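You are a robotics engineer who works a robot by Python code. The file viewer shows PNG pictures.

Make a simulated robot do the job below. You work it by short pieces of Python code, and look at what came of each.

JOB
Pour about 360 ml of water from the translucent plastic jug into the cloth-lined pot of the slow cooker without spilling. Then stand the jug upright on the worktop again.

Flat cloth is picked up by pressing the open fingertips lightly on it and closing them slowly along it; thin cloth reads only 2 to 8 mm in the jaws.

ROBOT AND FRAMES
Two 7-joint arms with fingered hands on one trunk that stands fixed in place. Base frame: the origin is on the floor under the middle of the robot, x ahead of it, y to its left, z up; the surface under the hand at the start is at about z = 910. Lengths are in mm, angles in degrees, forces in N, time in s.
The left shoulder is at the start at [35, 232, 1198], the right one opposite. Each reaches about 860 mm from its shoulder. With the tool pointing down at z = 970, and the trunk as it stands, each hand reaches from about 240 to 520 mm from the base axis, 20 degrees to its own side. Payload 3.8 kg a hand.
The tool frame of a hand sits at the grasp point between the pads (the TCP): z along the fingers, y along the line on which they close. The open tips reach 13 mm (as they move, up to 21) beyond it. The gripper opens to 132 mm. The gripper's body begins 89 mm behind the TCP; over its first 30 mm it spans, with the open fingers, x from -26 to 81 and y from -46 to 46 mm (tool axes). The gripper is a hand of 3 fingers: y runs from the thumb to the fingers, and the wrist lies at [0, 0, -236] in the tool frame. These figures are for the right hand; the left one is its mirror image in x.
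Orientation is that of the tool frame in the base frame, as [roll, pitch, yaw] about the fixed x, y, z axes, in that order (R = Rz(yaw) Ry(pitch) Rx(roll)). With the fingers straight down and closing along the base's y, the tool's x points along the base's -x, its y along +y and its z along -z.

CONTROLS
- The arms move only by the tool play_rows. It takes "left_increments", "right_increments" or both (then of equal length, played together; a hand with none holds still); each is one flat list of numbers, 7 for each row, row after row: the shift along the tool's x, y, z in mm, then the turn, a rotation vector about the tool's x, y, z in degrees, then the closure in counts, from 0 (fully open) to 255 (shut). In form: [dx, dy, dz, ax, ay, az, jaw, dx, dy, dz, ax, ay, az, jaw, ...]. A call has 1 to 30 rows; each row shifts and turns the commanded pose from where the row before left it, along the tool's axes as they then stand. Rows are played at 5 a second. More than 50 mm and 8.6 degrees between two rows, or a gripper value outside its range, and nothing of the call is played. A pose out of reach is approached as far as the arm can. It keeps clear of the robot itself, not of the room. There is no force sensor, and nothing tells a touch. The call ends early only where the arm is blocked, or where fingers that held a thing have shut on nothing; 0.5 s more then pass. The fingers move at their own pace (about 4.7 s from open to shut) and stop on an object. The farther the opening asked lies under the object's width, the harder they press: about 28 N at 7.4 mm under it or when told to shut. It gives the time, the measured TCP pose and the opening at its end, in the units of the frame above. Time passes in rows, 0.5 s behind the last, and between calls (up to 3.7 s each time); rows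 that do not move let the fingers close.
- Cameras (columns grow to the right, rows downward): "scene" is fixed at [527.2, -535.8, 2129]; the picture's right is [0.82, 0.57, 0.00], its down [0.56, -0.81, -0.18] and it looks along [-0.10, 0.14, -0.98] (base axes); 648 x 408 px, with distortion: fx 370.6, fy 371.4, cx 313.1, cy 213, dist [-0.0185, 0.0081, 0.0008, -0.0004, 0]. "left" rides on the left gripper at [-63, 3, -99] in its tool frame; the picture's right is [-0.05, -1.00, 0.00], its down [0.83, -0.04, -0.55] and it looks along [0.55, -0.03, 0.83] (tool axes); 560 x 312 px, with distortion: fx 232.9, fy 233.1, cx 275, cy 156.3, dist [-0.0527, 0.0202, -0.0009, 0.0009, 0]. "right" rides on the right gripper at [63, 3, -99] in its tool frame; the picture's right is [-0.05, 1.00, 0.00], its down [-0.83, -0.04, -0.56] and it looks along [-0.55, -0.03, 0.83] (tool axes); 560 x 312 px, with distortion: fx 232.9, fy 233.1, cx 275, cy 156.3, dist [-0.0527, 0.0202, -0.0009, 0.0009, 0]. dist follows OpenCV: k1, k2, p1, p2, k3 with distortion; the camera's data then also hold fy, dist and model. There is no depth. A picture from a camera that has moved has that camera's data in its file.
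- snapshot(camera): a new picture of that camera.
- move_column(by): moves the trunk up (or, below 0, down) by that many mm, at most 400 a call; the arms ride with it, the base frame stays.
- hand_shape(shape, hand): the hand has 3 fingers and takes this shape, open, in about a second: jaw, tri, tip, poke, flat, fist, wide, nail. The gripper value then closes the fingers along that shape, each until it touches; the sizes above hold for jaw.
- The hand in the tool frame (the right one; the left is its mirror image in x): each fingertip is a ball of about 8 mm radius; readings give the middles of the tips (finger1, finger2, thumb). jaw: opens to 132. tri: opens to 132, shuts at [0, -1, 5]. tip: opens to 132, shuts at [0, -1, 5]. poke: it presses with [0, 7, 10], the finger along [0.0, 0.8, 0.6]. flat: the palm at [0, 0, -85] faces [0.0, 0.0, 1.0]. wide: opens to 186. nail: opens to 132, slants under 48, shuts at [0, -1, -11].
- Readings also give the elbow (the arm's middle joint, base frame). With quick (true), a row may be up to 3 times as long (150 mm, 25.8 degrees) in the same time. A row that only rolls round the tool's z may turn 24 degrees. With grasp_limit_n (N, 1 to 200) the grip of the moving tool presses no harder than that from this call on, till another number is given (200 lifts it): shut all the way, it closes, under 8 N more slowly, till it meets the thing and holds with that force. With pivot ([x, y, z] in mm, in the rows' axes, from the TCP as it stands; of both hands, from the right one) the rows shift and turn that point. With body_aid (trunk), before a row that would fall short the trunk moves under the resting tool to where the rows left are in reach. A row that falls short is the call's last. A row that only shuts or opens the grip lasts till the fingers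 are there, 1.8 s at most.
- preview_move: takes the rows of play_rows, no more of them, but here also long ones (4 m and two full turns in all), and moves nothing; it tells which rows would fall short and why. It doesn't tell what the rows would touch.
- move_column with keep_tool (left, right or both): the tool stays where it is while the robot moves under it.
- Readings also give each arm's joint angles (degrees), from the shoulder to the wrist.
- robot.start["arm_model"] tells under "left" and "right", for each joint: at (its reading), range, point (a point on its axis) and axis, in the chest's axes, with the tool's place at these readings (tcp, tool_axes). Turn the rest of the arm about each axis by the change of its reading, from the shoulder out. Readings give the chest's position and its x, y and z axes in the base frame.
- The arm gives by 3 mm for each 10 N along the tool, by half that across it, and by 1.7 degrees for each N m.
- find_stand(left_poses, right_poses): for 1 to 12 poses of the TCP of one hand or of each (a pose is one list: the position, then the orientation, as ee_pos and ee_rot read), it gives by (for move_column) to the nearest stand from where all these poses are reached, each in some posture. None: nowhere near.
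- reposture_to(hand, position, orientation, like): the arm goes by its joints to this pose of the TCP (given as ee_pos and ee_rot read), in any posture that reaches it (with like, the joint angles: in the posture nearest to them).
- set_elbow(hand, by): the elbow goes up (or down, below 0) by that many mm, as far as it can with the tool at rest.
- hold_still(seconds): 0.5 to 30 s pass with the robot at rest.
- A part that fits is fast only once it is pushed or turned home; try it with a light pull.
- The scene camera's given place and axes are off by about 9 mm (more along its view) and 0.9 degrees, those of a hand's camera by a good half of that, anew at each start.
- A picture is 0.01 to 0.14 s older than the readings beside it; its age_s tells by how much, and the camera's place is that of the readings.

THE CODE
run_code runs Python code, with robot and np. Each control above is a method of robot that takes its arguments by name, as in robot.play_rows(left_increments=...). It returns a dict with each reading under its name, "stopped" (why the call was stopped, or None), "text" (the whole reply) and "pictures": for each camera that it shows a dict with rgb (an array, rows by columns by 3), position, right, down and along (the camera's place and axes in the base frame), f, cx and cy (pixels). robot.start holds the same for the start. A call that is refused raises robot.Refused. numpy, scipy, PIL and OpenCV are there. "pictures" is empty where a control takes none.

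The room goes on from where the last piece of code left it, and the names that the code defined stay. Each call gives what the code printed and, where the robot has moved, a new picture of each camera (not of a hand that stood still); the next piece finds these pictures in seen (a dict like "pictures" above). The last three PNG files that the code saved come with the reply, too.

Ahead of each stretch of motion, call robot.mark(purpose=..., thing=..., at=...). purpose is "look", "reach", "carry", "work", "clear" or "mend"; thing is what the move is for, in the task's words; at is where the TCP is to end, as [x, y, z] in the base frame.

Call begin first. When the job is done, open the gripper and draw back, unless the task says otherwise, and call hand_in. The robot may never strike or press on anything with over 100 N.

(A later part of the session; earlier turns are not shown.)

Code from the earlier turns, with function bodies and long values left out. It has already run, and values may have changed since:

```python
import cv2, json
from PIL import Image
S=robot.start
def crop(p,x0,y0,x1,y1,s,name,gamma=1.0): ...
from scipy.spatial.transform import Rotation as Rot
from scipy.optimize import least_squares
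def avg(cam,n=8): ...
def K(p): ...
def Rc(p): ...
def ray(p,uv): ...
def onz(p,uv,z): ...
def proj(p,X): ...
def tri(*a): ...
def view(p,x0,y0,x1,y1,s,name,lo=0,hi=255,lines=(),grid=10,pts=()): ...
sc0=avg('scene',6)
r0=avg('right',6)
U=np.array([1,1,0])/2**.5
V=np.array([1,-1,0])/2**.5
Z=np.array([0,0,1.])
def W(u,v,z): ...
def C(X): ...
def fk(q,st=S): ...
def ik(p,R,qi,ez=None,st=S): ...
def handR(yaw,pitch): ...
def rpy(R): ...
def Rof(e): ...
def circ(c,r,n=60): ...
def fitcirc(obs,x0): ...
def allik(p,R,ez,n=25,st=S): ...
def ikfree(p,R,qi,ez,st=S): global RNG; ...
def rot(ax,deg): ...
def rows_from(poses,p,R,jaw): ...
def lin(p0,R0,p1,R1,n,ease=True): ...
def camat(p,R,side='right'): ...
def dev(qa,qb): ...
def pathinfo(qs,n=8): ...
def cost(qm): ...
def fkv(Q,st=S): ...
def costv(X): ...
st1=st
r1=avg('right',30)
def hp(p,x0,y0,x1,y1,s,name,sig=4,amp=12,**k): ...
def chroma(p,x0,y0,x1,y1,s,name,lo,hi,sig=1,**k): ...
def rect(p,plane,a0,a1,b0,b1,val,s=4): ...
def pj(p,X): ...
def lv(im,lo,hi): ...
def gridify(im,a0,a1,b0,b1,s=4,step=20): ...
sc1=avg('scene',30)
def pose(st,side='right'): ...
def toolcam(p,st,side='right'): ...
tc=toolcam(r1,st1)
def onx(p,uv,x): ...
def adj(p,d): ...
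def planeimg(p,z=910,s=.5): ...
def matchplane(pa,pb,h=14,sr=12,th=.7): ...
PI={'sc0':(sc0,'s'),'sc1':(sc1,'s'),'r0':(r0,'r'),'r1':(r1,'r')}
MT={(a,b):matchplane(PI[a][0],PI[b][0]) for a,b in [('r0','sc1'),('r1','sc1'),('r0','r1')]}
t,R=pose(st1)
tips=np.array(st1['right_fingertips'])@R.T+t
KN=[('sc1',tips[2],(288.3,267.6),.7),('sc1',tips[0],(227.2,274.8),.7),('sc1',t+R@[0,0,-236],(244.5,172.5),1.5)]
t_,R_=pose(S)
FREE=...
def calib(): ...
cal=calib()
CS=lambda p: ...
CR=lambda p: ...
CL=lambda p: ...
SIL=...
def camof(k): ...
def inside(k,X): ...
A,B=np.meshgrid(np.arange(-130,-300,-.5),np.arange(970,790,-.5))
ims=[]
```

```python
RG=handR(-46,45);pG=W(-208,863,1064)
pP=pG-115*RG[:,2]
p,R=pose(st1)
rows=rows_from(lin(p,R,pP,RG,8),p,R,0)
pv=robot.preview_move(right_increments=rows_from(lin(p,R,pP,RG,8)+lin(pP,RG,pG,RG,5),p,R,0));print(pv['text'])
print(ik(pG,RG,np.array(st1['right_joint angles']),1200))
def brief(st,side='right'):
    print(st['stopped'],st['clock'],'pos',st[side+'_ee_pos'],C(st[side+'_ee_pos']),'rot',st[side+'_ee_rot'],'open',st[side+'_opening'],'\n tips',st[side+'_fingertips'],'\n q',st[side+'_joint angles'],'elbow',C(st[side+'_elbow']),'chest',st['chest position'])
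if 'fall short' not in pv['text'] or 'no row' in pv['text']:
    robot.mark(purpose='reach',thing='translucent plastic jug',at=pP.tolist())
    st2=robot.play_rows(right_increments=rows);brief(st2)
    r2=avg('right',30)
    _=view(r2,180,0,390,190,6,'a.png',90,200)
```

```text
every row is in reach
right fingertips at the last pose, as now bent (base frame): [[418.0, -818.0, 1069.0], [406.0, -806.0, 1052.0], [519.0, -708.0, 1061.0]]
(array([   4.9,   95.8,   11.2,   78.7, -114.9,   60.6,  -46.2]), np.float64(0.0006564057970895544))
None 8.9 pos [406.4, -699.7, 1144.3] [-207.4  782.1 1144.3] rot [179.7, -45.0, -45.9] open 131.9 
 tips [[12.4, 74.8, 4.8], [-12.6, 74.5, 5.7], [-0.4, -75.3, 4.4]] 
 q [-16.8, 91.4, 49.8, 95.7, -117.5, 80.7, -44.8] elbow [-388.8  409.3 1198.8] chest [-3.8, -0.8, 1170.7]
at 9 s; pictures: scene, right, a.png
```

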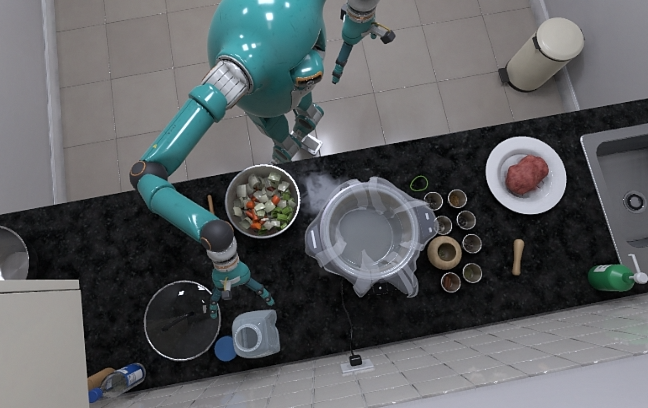

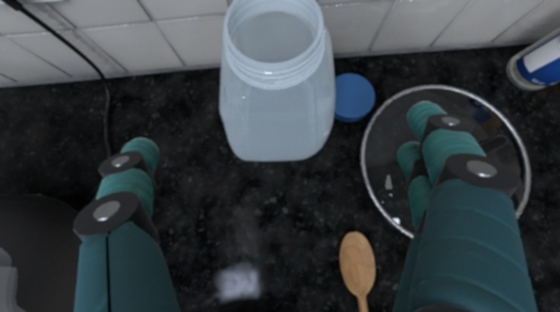

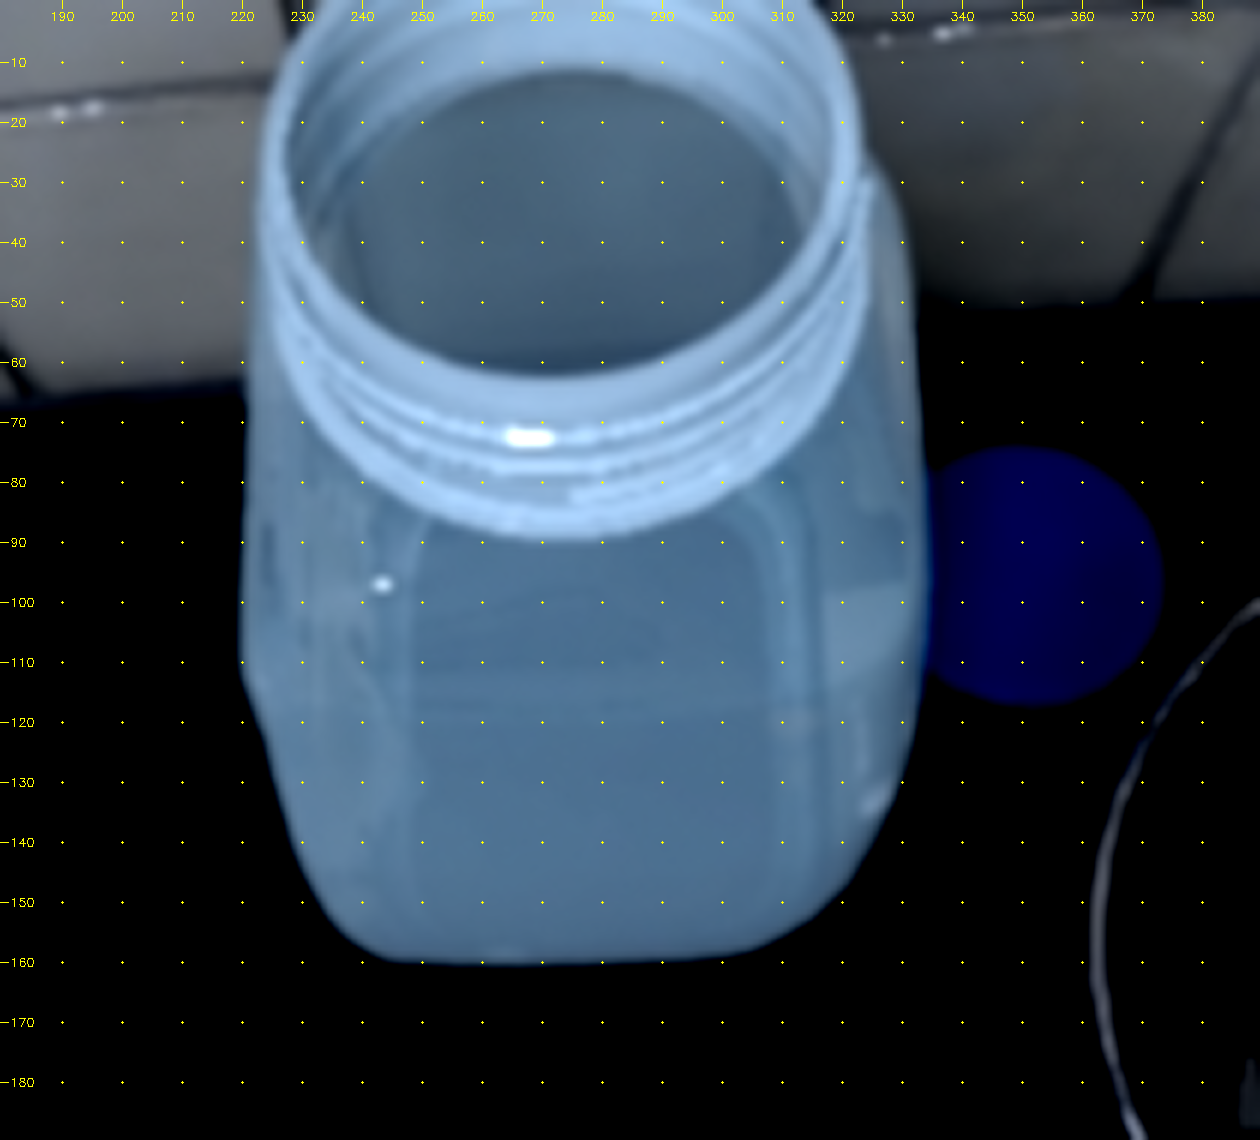

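```python
sc2=avg('scene',20)
PI['r2']=(r2,'r');PI['sc2']=(sc2,'s')
MT[('r2','sc1')]=matchplane(r2,sc1);MT[('r2','r1')]=matchplane(r2,r1)
FREE[0].append(('r2',(351.5,95)));FREE[2].append(('r2',(357.5,263)))
cal=calib()
SIL['r2']=[(247,160.3),(241,159.5),(236,155.5),(230,146),(226,134),(223,121),(219.3,111),(219,100),(220,80),(220.7,60),(221.3,40),(223,25),(225,14),(229,5),(234,-1),(250,-20),(300,-20),(316,0),(321,10),(323.5,24),(327,29),(330.5,36),(332.5,48),(333.5,65),(335,82),(335.5,98),(334.5,113),(332,126),(327.5,138),(321,148),(313,155),(304,159),(290,160),(270,160.7)]
def inside(k,X):
    m=np.zeros((508*4,648*4),np.uint8);cv2.fillPoly(m,[((np.array(SIL[k])+[0,50])*4).round().astype(np.int32)],1)
    uv=((pj(camof(k),X)+[0,50])*4).round().astype(int);return m[np.clip(uv[...,1],0,2031),np.clip(uv[...,0],0,2591)]
ims=[]
for z in (920,950,980,1010,1035,1055,1075,1090,1100,1110,1120,1130):
    X=A[...,None]*U+B[...,None]*V+z*Z
    m=np.stack([inside('sc1',X),inside('r1',X)&inside('r0',X),inside('r2',X)],-1);im=(m*90+m.all(-1,keepdims=True)*90).astype(np.uint8)
    im=gridify(im,-130,-300,970,790,2);cv2.putText(im,str(z),(140,180),0,.7,(255,0,0),2);ims.append(im)
    print(z,[(v,A[0][m.all(-1)[(970-v)*2]].max(),A[0][m.all(-1)[(970-v)*2]].min()) for v in(830,850,870,890,910) if m.all(-1)[(970-v)*2].any()].__repr__().replace('np.float64',''))
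Image.fromarray(np.vstack([np.hstack(ims[i:i+4]) for i in(0,4,8)])).save('a.png')
hp(r2,210,0,345,170,7,'b.png',3,30)
_=chroma(r2,210,0,345,170,7,'c.png',8,14)
x,f=fitcirc([(CR(r1),[(297.5,62),(345.5,62),(322,78.5),(305,73.5),(338,74.2)]),(CR(r2),[(227,24),(318.5,22),(272,62.3),(240,51.5),(300,55)]),(CS(sc1),[(257.2,338),(246.5,326.8)])],[470,-755,1135,30]);print(C(x[:3]),x[3],f)
```

```text
[-5.53, 0.29, -2.25, 0.04, 0.05, 0.71, -0.63, 3.42, 0.67, 0.15, -0.3, 1.41, 910.69, 0.0, 0.0, 0.0, 0.0, 0.0, 0.0] rms 0.4784714262678613 [-0.5  0.4 -0.8 -1.   0.2 -0.5 -0.3  0.1  1.   0.7  1.1  0.2 -0.3 -0.3  0.1  0.  -0.1 -0.1 -0.1 -0.2 -0.2 -0.3  0.1  0.  -1.  -0.9  0.7  0.1]
920 [(830, (-150.0), (-257.0)), (850, (-152.0), (-268.0)), (870, (-157.0), (-278.5)), (890, (-152.5), (-287.5)), (910, (-154.0), (-294.5))]
950 [(830, (-149.5), (-261.5)), (850, (-153.0), (-271.0)), (870, (-152.5), (-280.5)), (890, (-151.5), (-286.5)), (910, (-153.0), (-289.0))]
980 [(830, (-151.5), (-264.0)), (850, (-150.0), (-272.0)), (870, (-150.5), (-278.0)), (890, (-152.0), (-282.5)), (910, (-153.5), (-281.0))]
1010 [(830, (-149.0), (-264.0)), (850, (-149.5), (-270.0)), (870, (-151.0), (-274.5)), (890, (-153.0), (-275.0)), (910, (-156.5), (-272.0))]
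1035 [(830, (-153.0), (-262.0)), (850, (-150.0), (-266.5)), (870, (-152.0), (-269.0)), (890, (-155.5), (-269.0)), (910, (-159.5), (-264.5))]
1055 [(830, (-157.0), (-259.0)), (850, (-153.5), (-262.5)), (870, (-154.5), (-264.0)), (890, (-158.0), (-265.0)), (910, (-163.0), (-259.0))]
1075 [(830, (-159.5), (-255.5)), (850, (-159.5), (-258.0)), (870, (-160.5), (-259.5)), (890, (-161.5), (-260.0)), (910, (-167.0), (-249.0))]
1090 [(830, (-163.0), (-251.5)), (850, (-164.0), (-253.5)), (870, (-165.0), (-254.5)), (890, (-166.0), (-253.5)), (910, (-182.0), (-243.5))]
1100 [(830, (-165.5), (-247.5)), (850, (-167.0), (-248.5)), (870, (-168.0), (-250.5)), (890, (-169.5), (-249.0)), (910, (-185.5), (-239.0))]
1110 [(830, (-168.5), (-243.0)), (850, (-170.0), (-244.0)), (870, (-171.0), (-247.0)), (890, (-181.0), (-246.0)), (910, (-189.0), (-234.0))]
1120 [(830, (-172.0), (-238.5)), (850, (-173.0), (-242.5)), (870, (-174.0), (-243.5)), (890, (-183.0), (-240.5)), (910, (-198.5), (-219.0))]
1130 [(830, (-175.0), (-234.0)), (850, (-176.0), (-240.0)), (870, (-178.5), (-241.0)), (890, (-189.5), (-233.5))]
[-210.1  862.7 1133.6] 28.092951418918208 [-0.6  0.3  0.4 -0.8 -0.   1.3 -0.5  0.4  0.7  0.6 -0.4 -1.5]
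at 9 s; pictures: a.png, b.png, c.png
```

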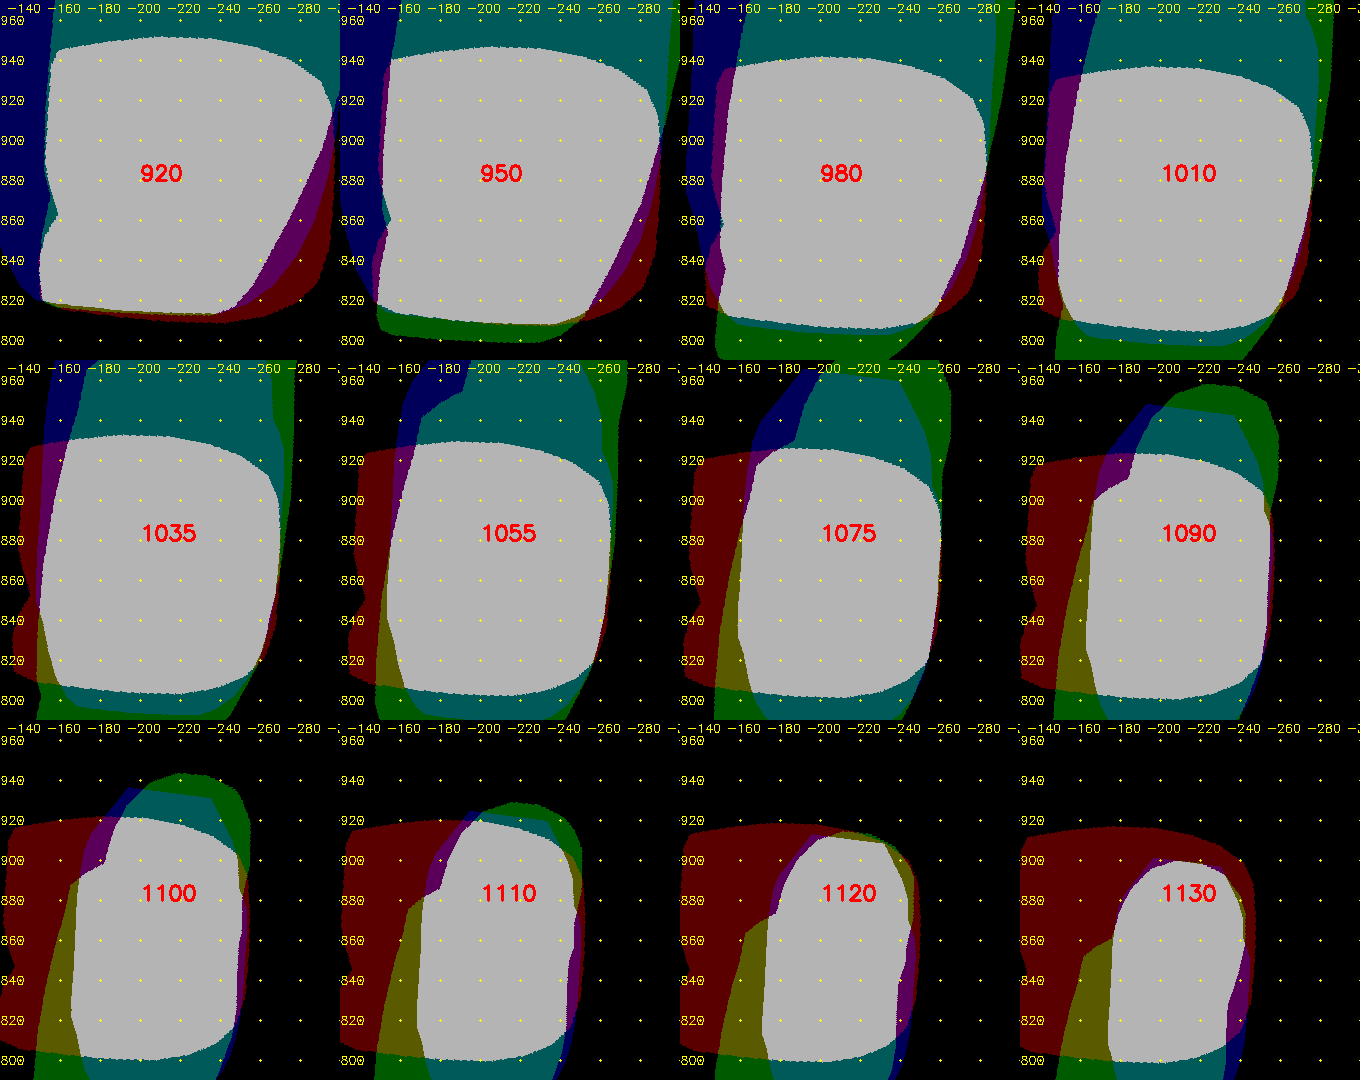

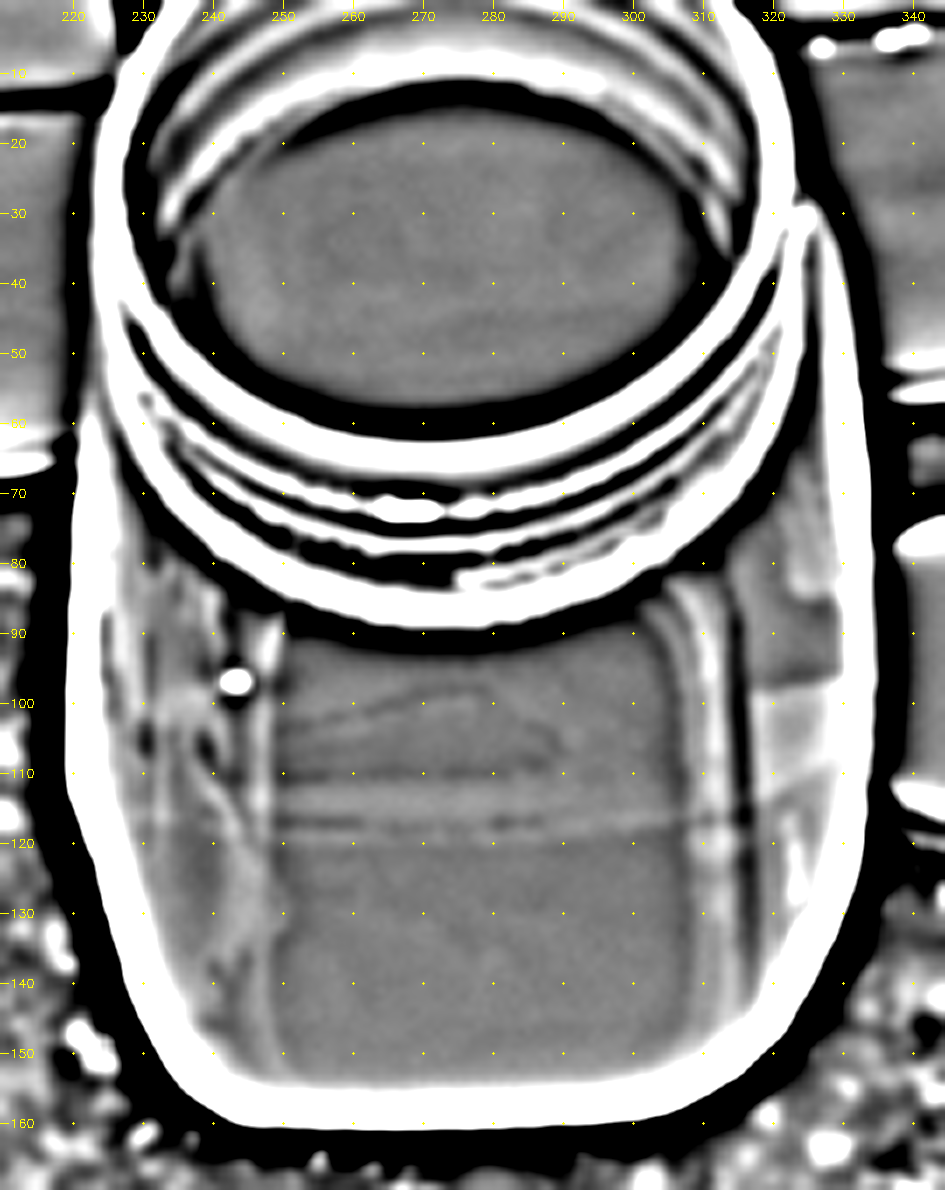

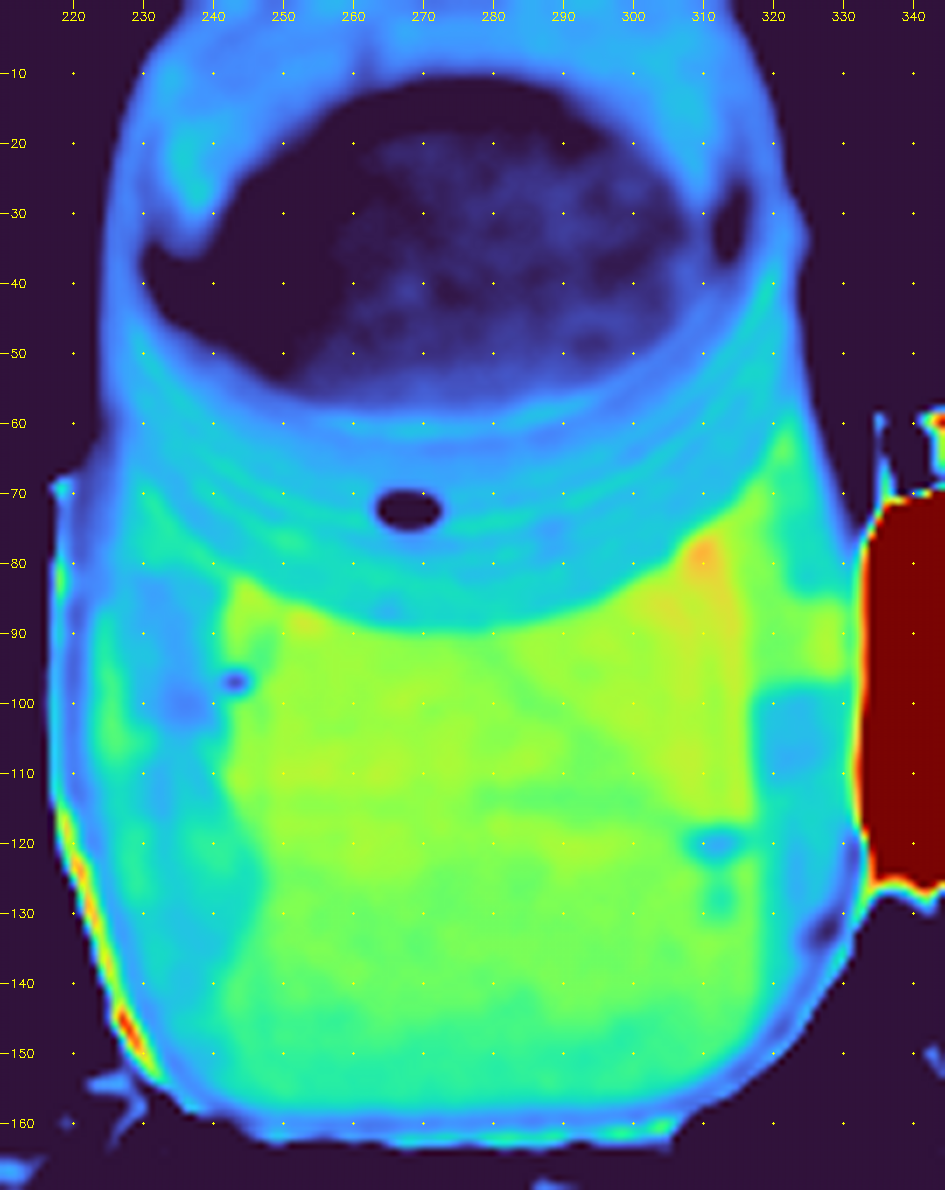

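```python
t,R=pose(st2);print(proj(CR(r2),np.array(st2['right_fingertips'])@R.T+t))
pG=W(-209.5,865,1064)
robot.mark(purpose='reach',thing='translucent plastic jug',at=pG.tolist())
st3=robot.play_rows(right_increments=rows_from(lin(pP,RG,pG,RG,7),pP,RG,0));brief(st3)
r3=avg('right',40);sc3=avg('scene',20)
view(r3,90,0,470,312,4,'a.png',60,210,grid=20)
hp(r3,170,20,390,220,6,'b.png',3,25)
_=chroma(r3,170,20,390,220,6,'c.png',3,17)
```

```text
[[431.5 105.6]
 [416.7 148.6]
 [139.  148.9]]
None 10.7 pos [463.3, -759.9, 1064.4] [-209.7  864.9 1064.4] rot [179.8, -45.1, -45.8] open 131.9 
 tips [[12.4, 74.8, 4.8], [-12.6, 74.5, 5.7], [-0.4, -75.3, 4.4]] 
 q [-16.4, 110.4, 12.9, 76.3, -99.6, 45.0, -41.2] elbow [-335.5  432.9 1269.9] chest [-3.2, -0.7, 1170.0]
at 11 s; pictures: scene, right, a.png, b.png, c.png
```

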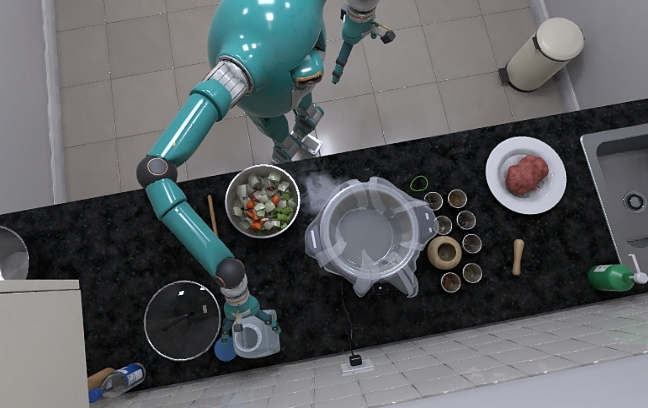

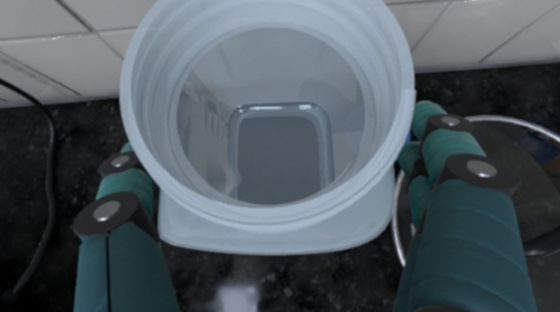

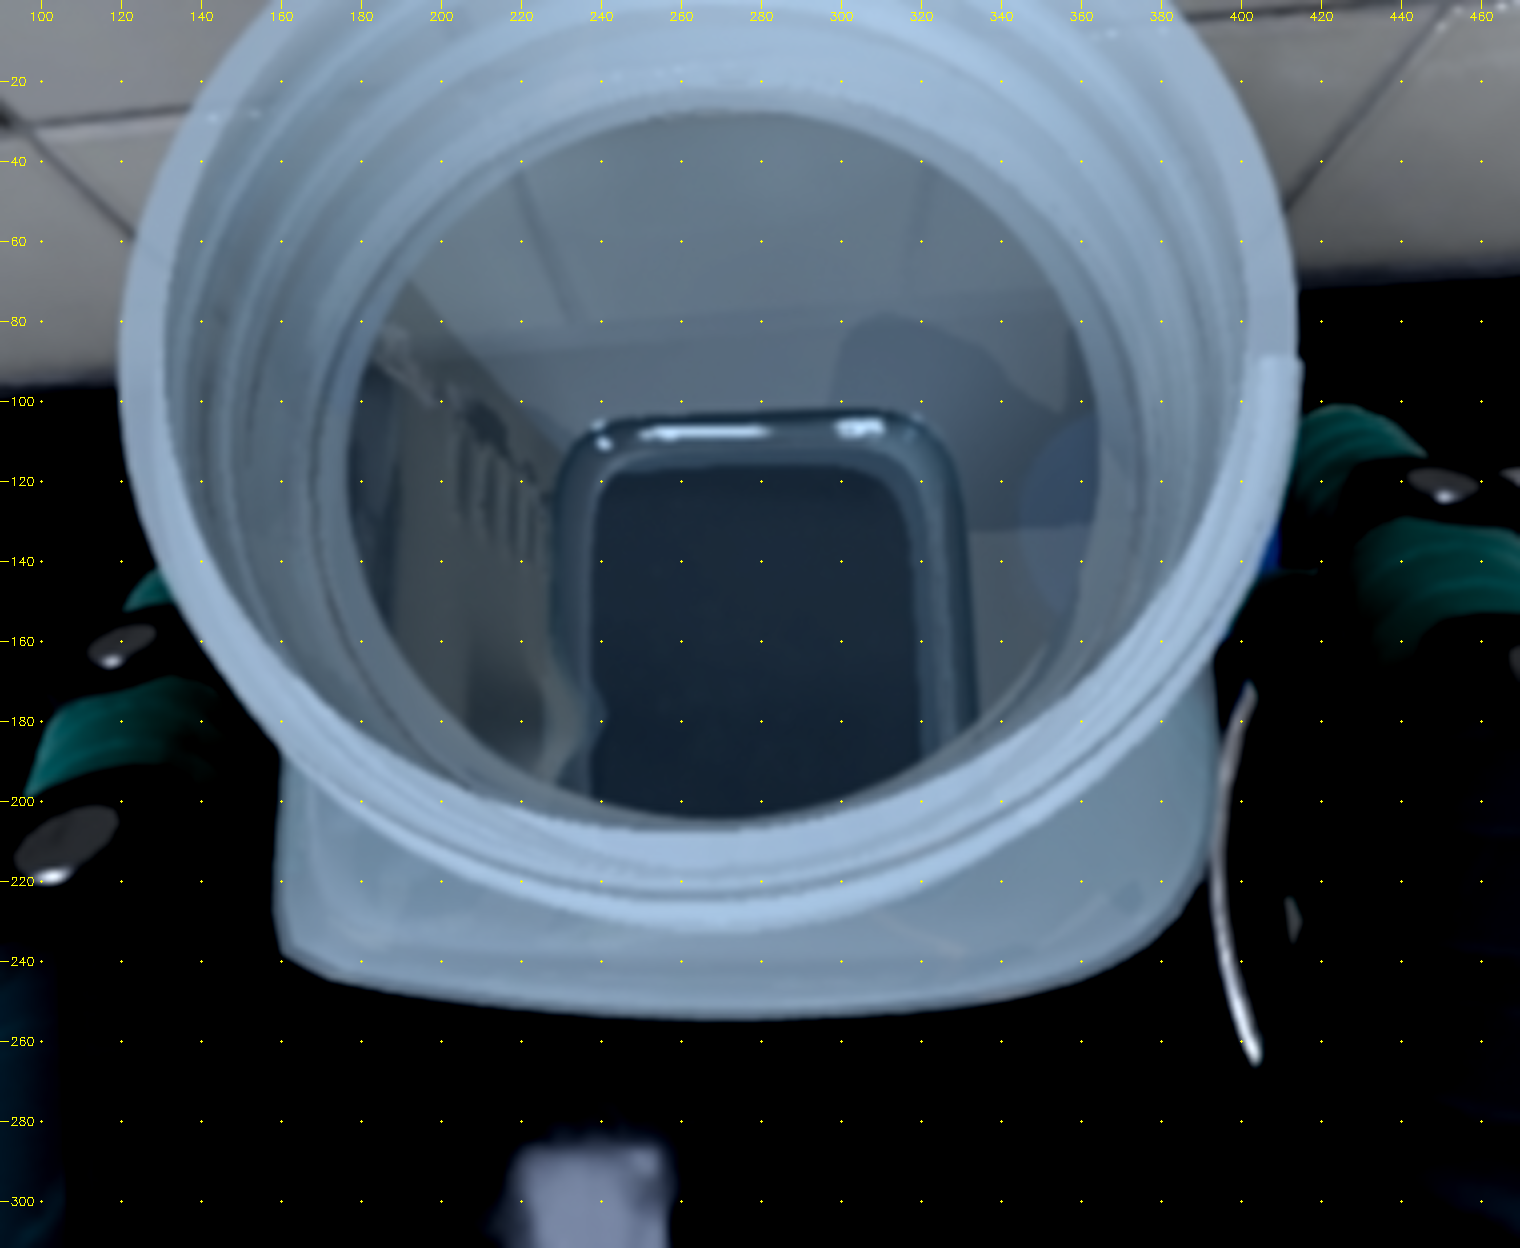

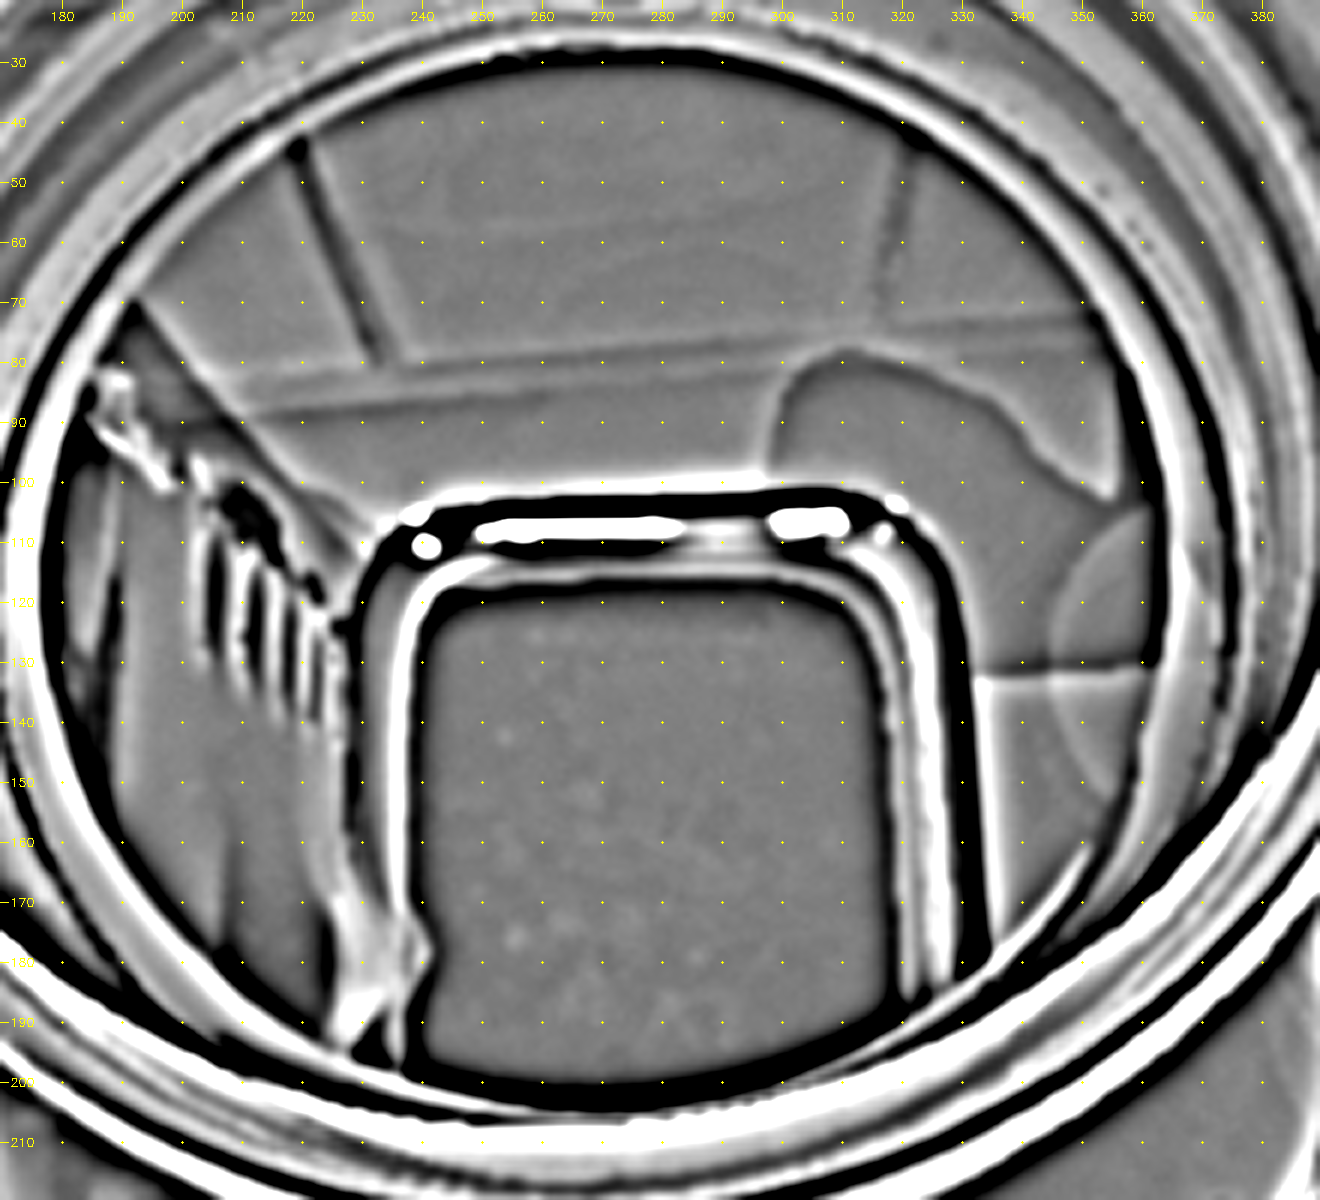

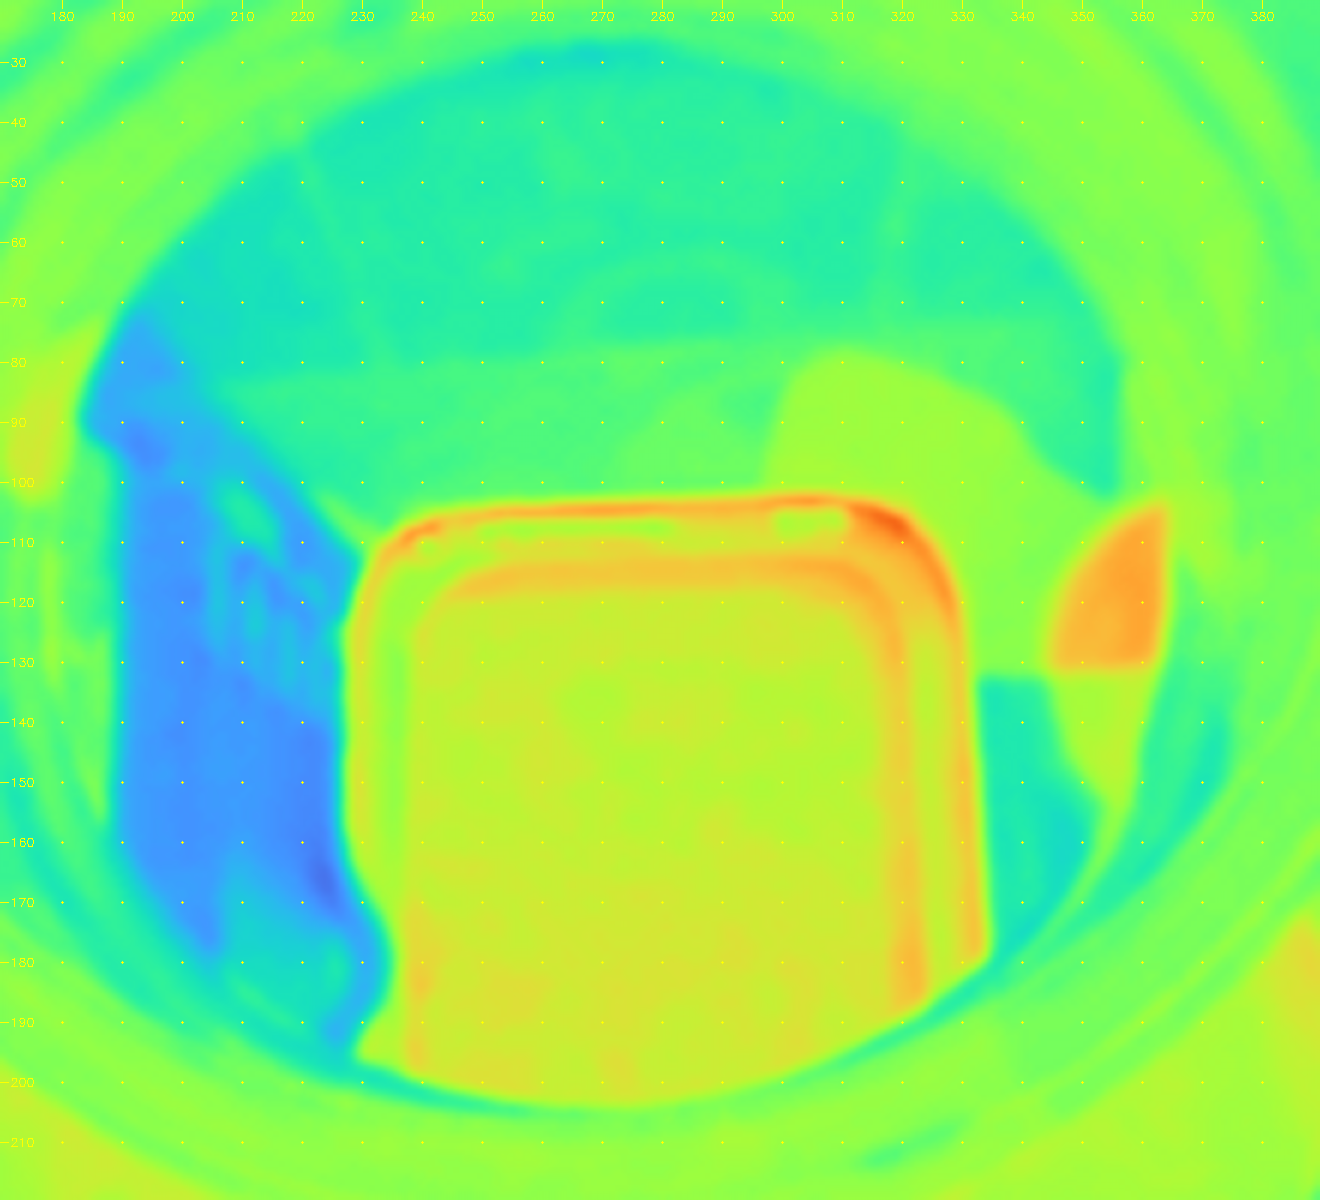

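```python
robot.mark(purpose='reach',thing='translucent plastic jug',at=pG.tolist())
st4=robot.play_rows(right_increments=[0,0,0,0,0,0,255]);brief(st4);print(st4['text'][:300])
r4=avg('right',30);sc4=avg('scene',10)
a=view(r3,60,0,520,312,2.5,None,0,210,grid=20);b=view(r4,60,0,520,312,2.5,None,0,210,grid=20)
Image.fromarray(np.vstack([a,b])).save('a.png')
Image.fromarray(np.hstack([view(s,210,275,295,370,8,None,0,200) for s in(sc3,sc4)])).save('b.png')
```

```text
None 13.0 pos [463.3, -759.5, 1064.8] [-209.4  864.7 1064.8] rot [179.8, -45.1, -45.8] open 94.2 
 tips [[12.8, 54.2, 5.8], [-11.6, 56.7, 5.6], [0.5, -55.6, 4.5]] 
 q [-16.4, 110.3, 13.1, 76.4, -99.8, 45.2, -41.2] elbow [-338.4  433.3 1270.1] chest [-3.2, -0.7, 1170.0]
clock: 13.0
left_ee_pos: [301.3, -44.1, 1324.3]
left_ee_rot: [-180.0, 0.0, -180.0]
left_opening: 132.1
left_shape: jaw
left_fingertips: [[-12.8, 75.0, 5.1], [12.0, 73.6, 5.0], [-0.1, -75.3, 4.6]]
left_joint angles: [140.8, 32.9, -60.5, 75.0, -51.3, 115.2, -1.1]
left_elbow: [272.1, 215.9, 1418.8]
rig
at 13 s; pictures: scene, right, a.png, b.png
```

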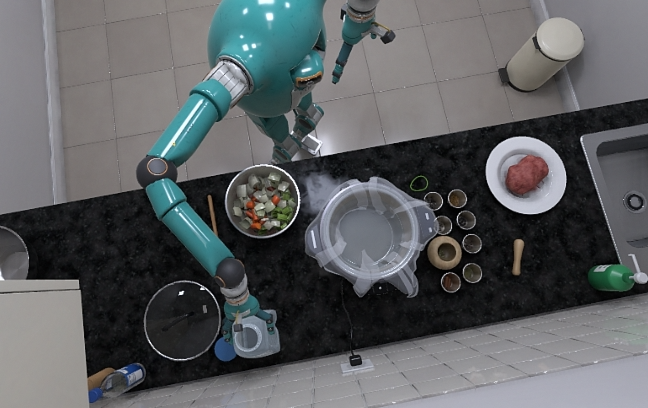

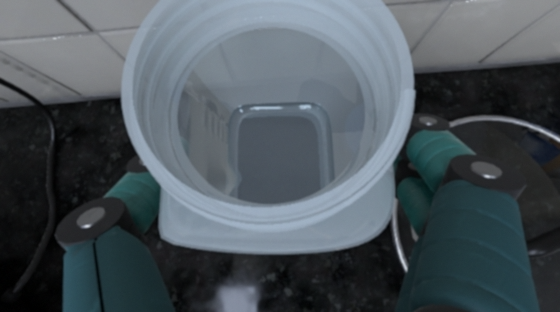

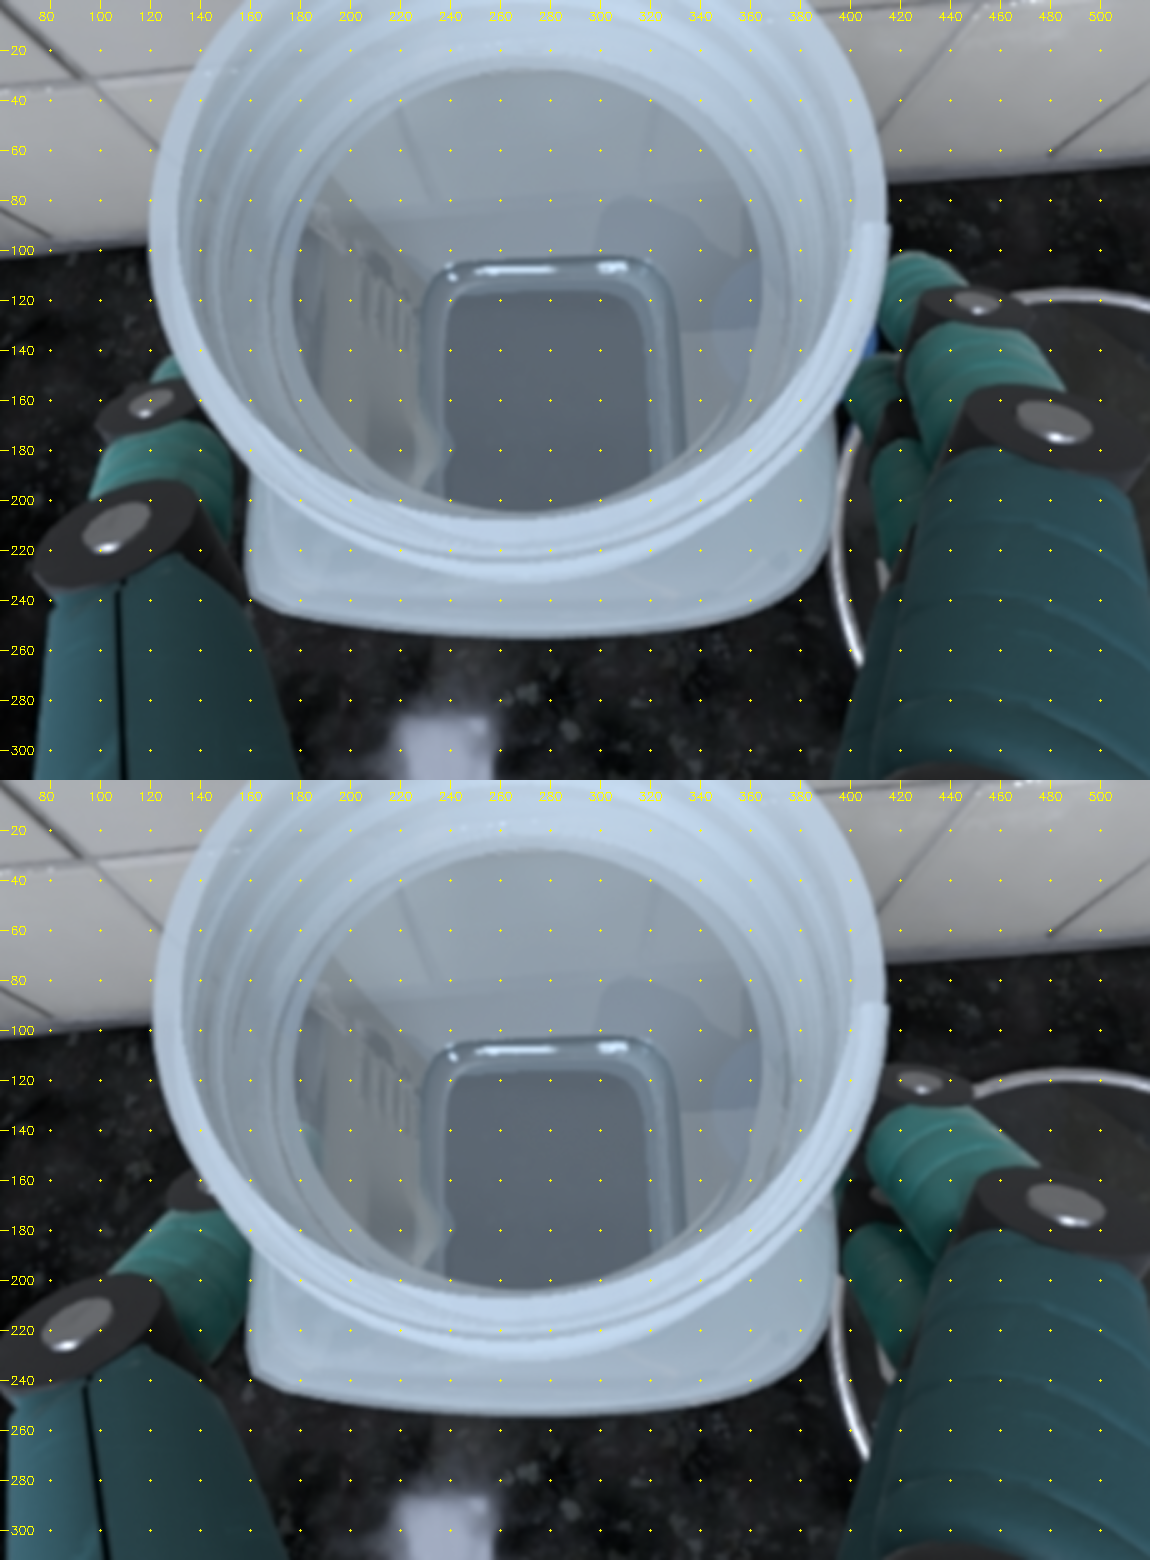

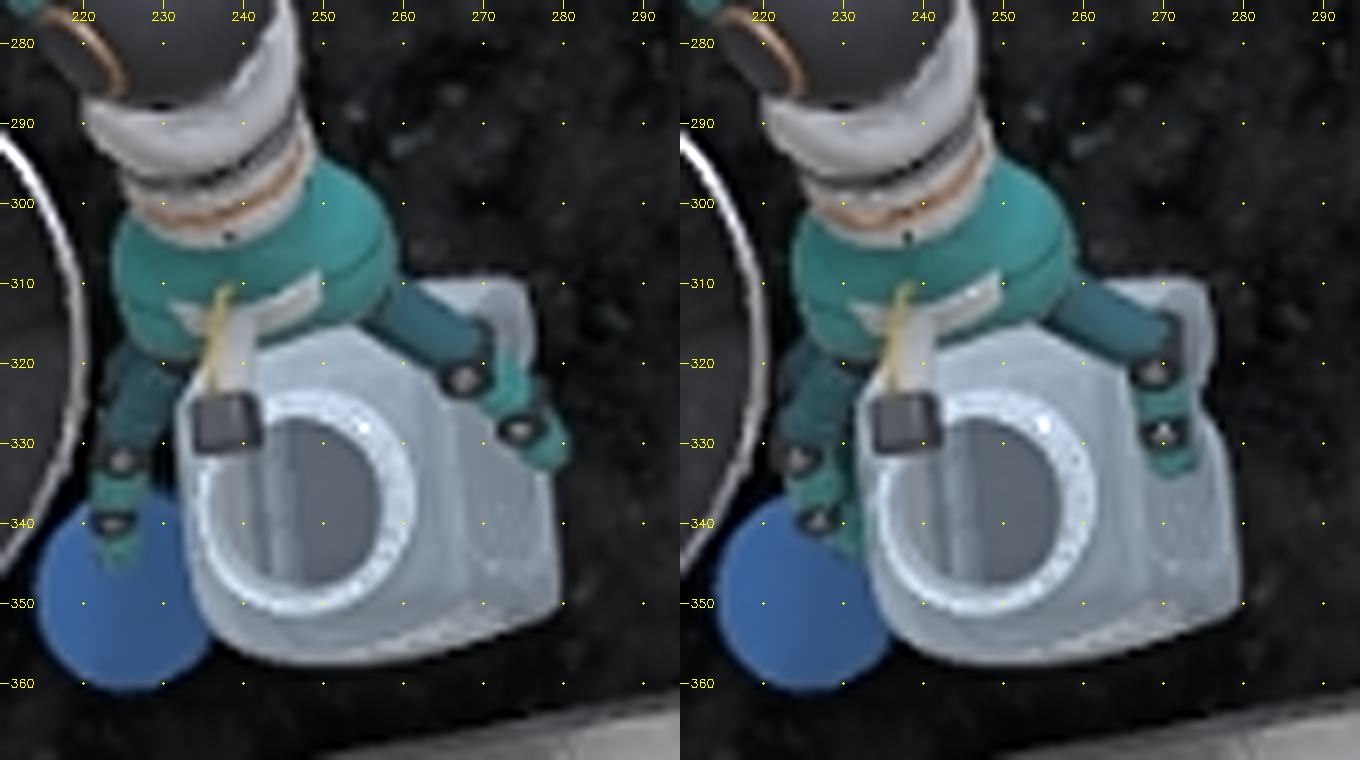

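```python
PI['r3']=(r3,'r')
MT[('r3','sc1')]=matchplane(r3,sc1);MT[('r3','r2')]=matchplane(r3,r2);MT[('r3','r1')]=matchplane(r3,r1)
print({k:len(v) for k,v in MT.items()})
NECK={'r1':[(297.5,62),(345.5,62),(322,78.5),(305,73.5),(338,74.2)],'r2':[(227,24),(318.5,22),(272,62.3),(240,51.5),(300,55)],'sc1':[(257.2,338),(246.5,326.8)],'r3':[(130.5,90),(402,85),(268,207.5),(200,192),(340,186.5),(150,25)]}
RK=['r0','r1','r2','r3']
def calib2():
    def cams(x):
        c={k:adj(p,x[:6] if w=='s' else x[6:12]) for k,(p,w) in PI.items()}
        for i,k in enumerate(RK):c[k]=adj(c[k],x[17+6*i:23+6*i])
        return c
    def f(x):
        c=cams(x);r=[x[:12]/([7,7,10,.6,.6,.6]+[3.5,3.5,3.5,.4,.4,.4]),[(x[12]-910)/4],x[17:]/([.3,.3,.3,.2,.2,.2]*4)]
        for (a,b),m in MT.items():
            if len(m): r.append(((pj(c[b],onz(c[a],m[:,:2],x[12]))-m[:,2:])/(.4*max(1,len(m)/12)**.5)).ravel())
        for k,X,uv,s in KN:r.append((proj(c[k],X)-uv)/s)
        for ob in FREE:
            X,_=tri(*[(c[k],uv) for k,uv in ob]);r+=[(proj(c[k],X)-uv)/1. for k,uv in ob]
        for k,uv in NECK.items(): r.append((np.linalg.norm(onz(c[k],uv,x[15])[:,:2]-x[13:15],axis=1)-x[16])/{'r1':1,'r2':.6,'r3':.3,'sc1':1.2}[k])
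        return np.concatenate(r)
    s=least_squares(f,np.r_[np.zeros(12),910,463,-760,1133,28,np.zeros(24)],loss='soft_l1');print(np.round(s.x,2).tolist(),'rms',np.sqrt((s.fun**2).mean()),s.fun[-18:]);return s.x,cams(s.x)
cal2,CAM=calib2();cal=np.r_[cal2[:13],np.zeros(6)]
camof=lambda k:CAM[k]
M0=cal2[13:16];RN=cal2[16];ZT=cal2[12];print('mouth',C(M0),RN)
print('pot outer',fitcirc([(CAM['sc0'],[(320,230),(418,230),(368,181.5),(370,278.5)]),(CAM['r0'],[(228,198),(351,198),(288,152.5),(290,241.5)])],[580,-336,1090,130]))
print('pot inner',fitcirc([(CAM['sc0'],[(329,230),(411,230),(370,189),(370,271)]),(CAM['r0'],[(236,200),(340.5,198),(288,162),(290,235)])],[580,-336,1090,130]))
print('fold',C(tri((CAM['sc0'],(412,296)),(CAM['r0'],(263,257)))[0]),C(tri((CAM['sc0'],(360,296)),(CAM['r0'],(224,230)))[0]),'handle',C(tri((CAM['sc0'],(313,238.5)),(CAM['r0'],(231.5,160)))[0]))
def chr_(f): return (f[...,2]-f[...,0])/(f[...,2]+f[...,0]+1)*100
def cm(d,lo,hi): return cv2.applyColorMap(lv(d,lo,hi),cv2.COLORMAP_TURBO)[...,::-1]
rowsI=[]
for z in (945,960,975):
    rowsI.append(np.hstack([gridify(cm(chr_(rect(CAM[k],'z',-130,-280,960,800,z,2.5)),lo,hi),-130,-280,960,800,2.5) for k,lo,hi in (('r3',3,17),('r2',8,13),('r1',8,14),('sc1',3,15))]))
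Image.fromarray(np.vstack(rowsI)).save('a.png')
```

```text
{('r0', 'sc1'): 32, ('r1', 'sc1'): 39, ('r0', 'r1'): 40, ('r2', 'sc1'): 20, ('r2', 'r1'): 19, ('r3', 'sc1'): 3, ('r3', 'r2'): 1, ('r3', 'r1'): 1}
[0.16, -1.74, -4.92, -0.02, -0.3, 0.29, -1.43, 1.45, -1.47, 0.09, -0.12, 0.85, 911.43, 463.84, -760.05, 1135.55, 28.88, -0.01, -0.03, -0.02, 0.04, -0.01, 0.0, -0.08, 0.04, 0.21, -0.02, -0.18, 0.05, 0.44, -0.09, -0.72, -0.01, -0.04, 0.08, -0.21, 0.09, 0.13, 0.01, 0.24, -0.03] rms 0.48305743594122 [-0.7 -0.9  0.5 -0.4 -0.6  1.1 -1.5  0.2  0.7  0.6 -0.3 -0.7  0.3  0.5 -0.1 -1.1  0.5 -0.1]
mouth [-209.5  865.4 1135.6] 28.881175821048544
pot outer (array([ 572.8, -337.7, 1118.6,  133.9]), array([ 2.7,  0.2,  0.3,  1.3, -2.1,  0.2, -1.8, -0.8]))
pot inner (array([ 575.2, -338.1, 1114.4,  113.1]), array([ 0.1,  1. ,  2.1,  0.3,  2.1,  0.1, -3.1, -2.5]))
fold [ 246.3  839.  1116.8] [ 107.5  815.  1115.8] handle [   8.6  640.2 1105.6]
at 13 s; pictures: a.png
```

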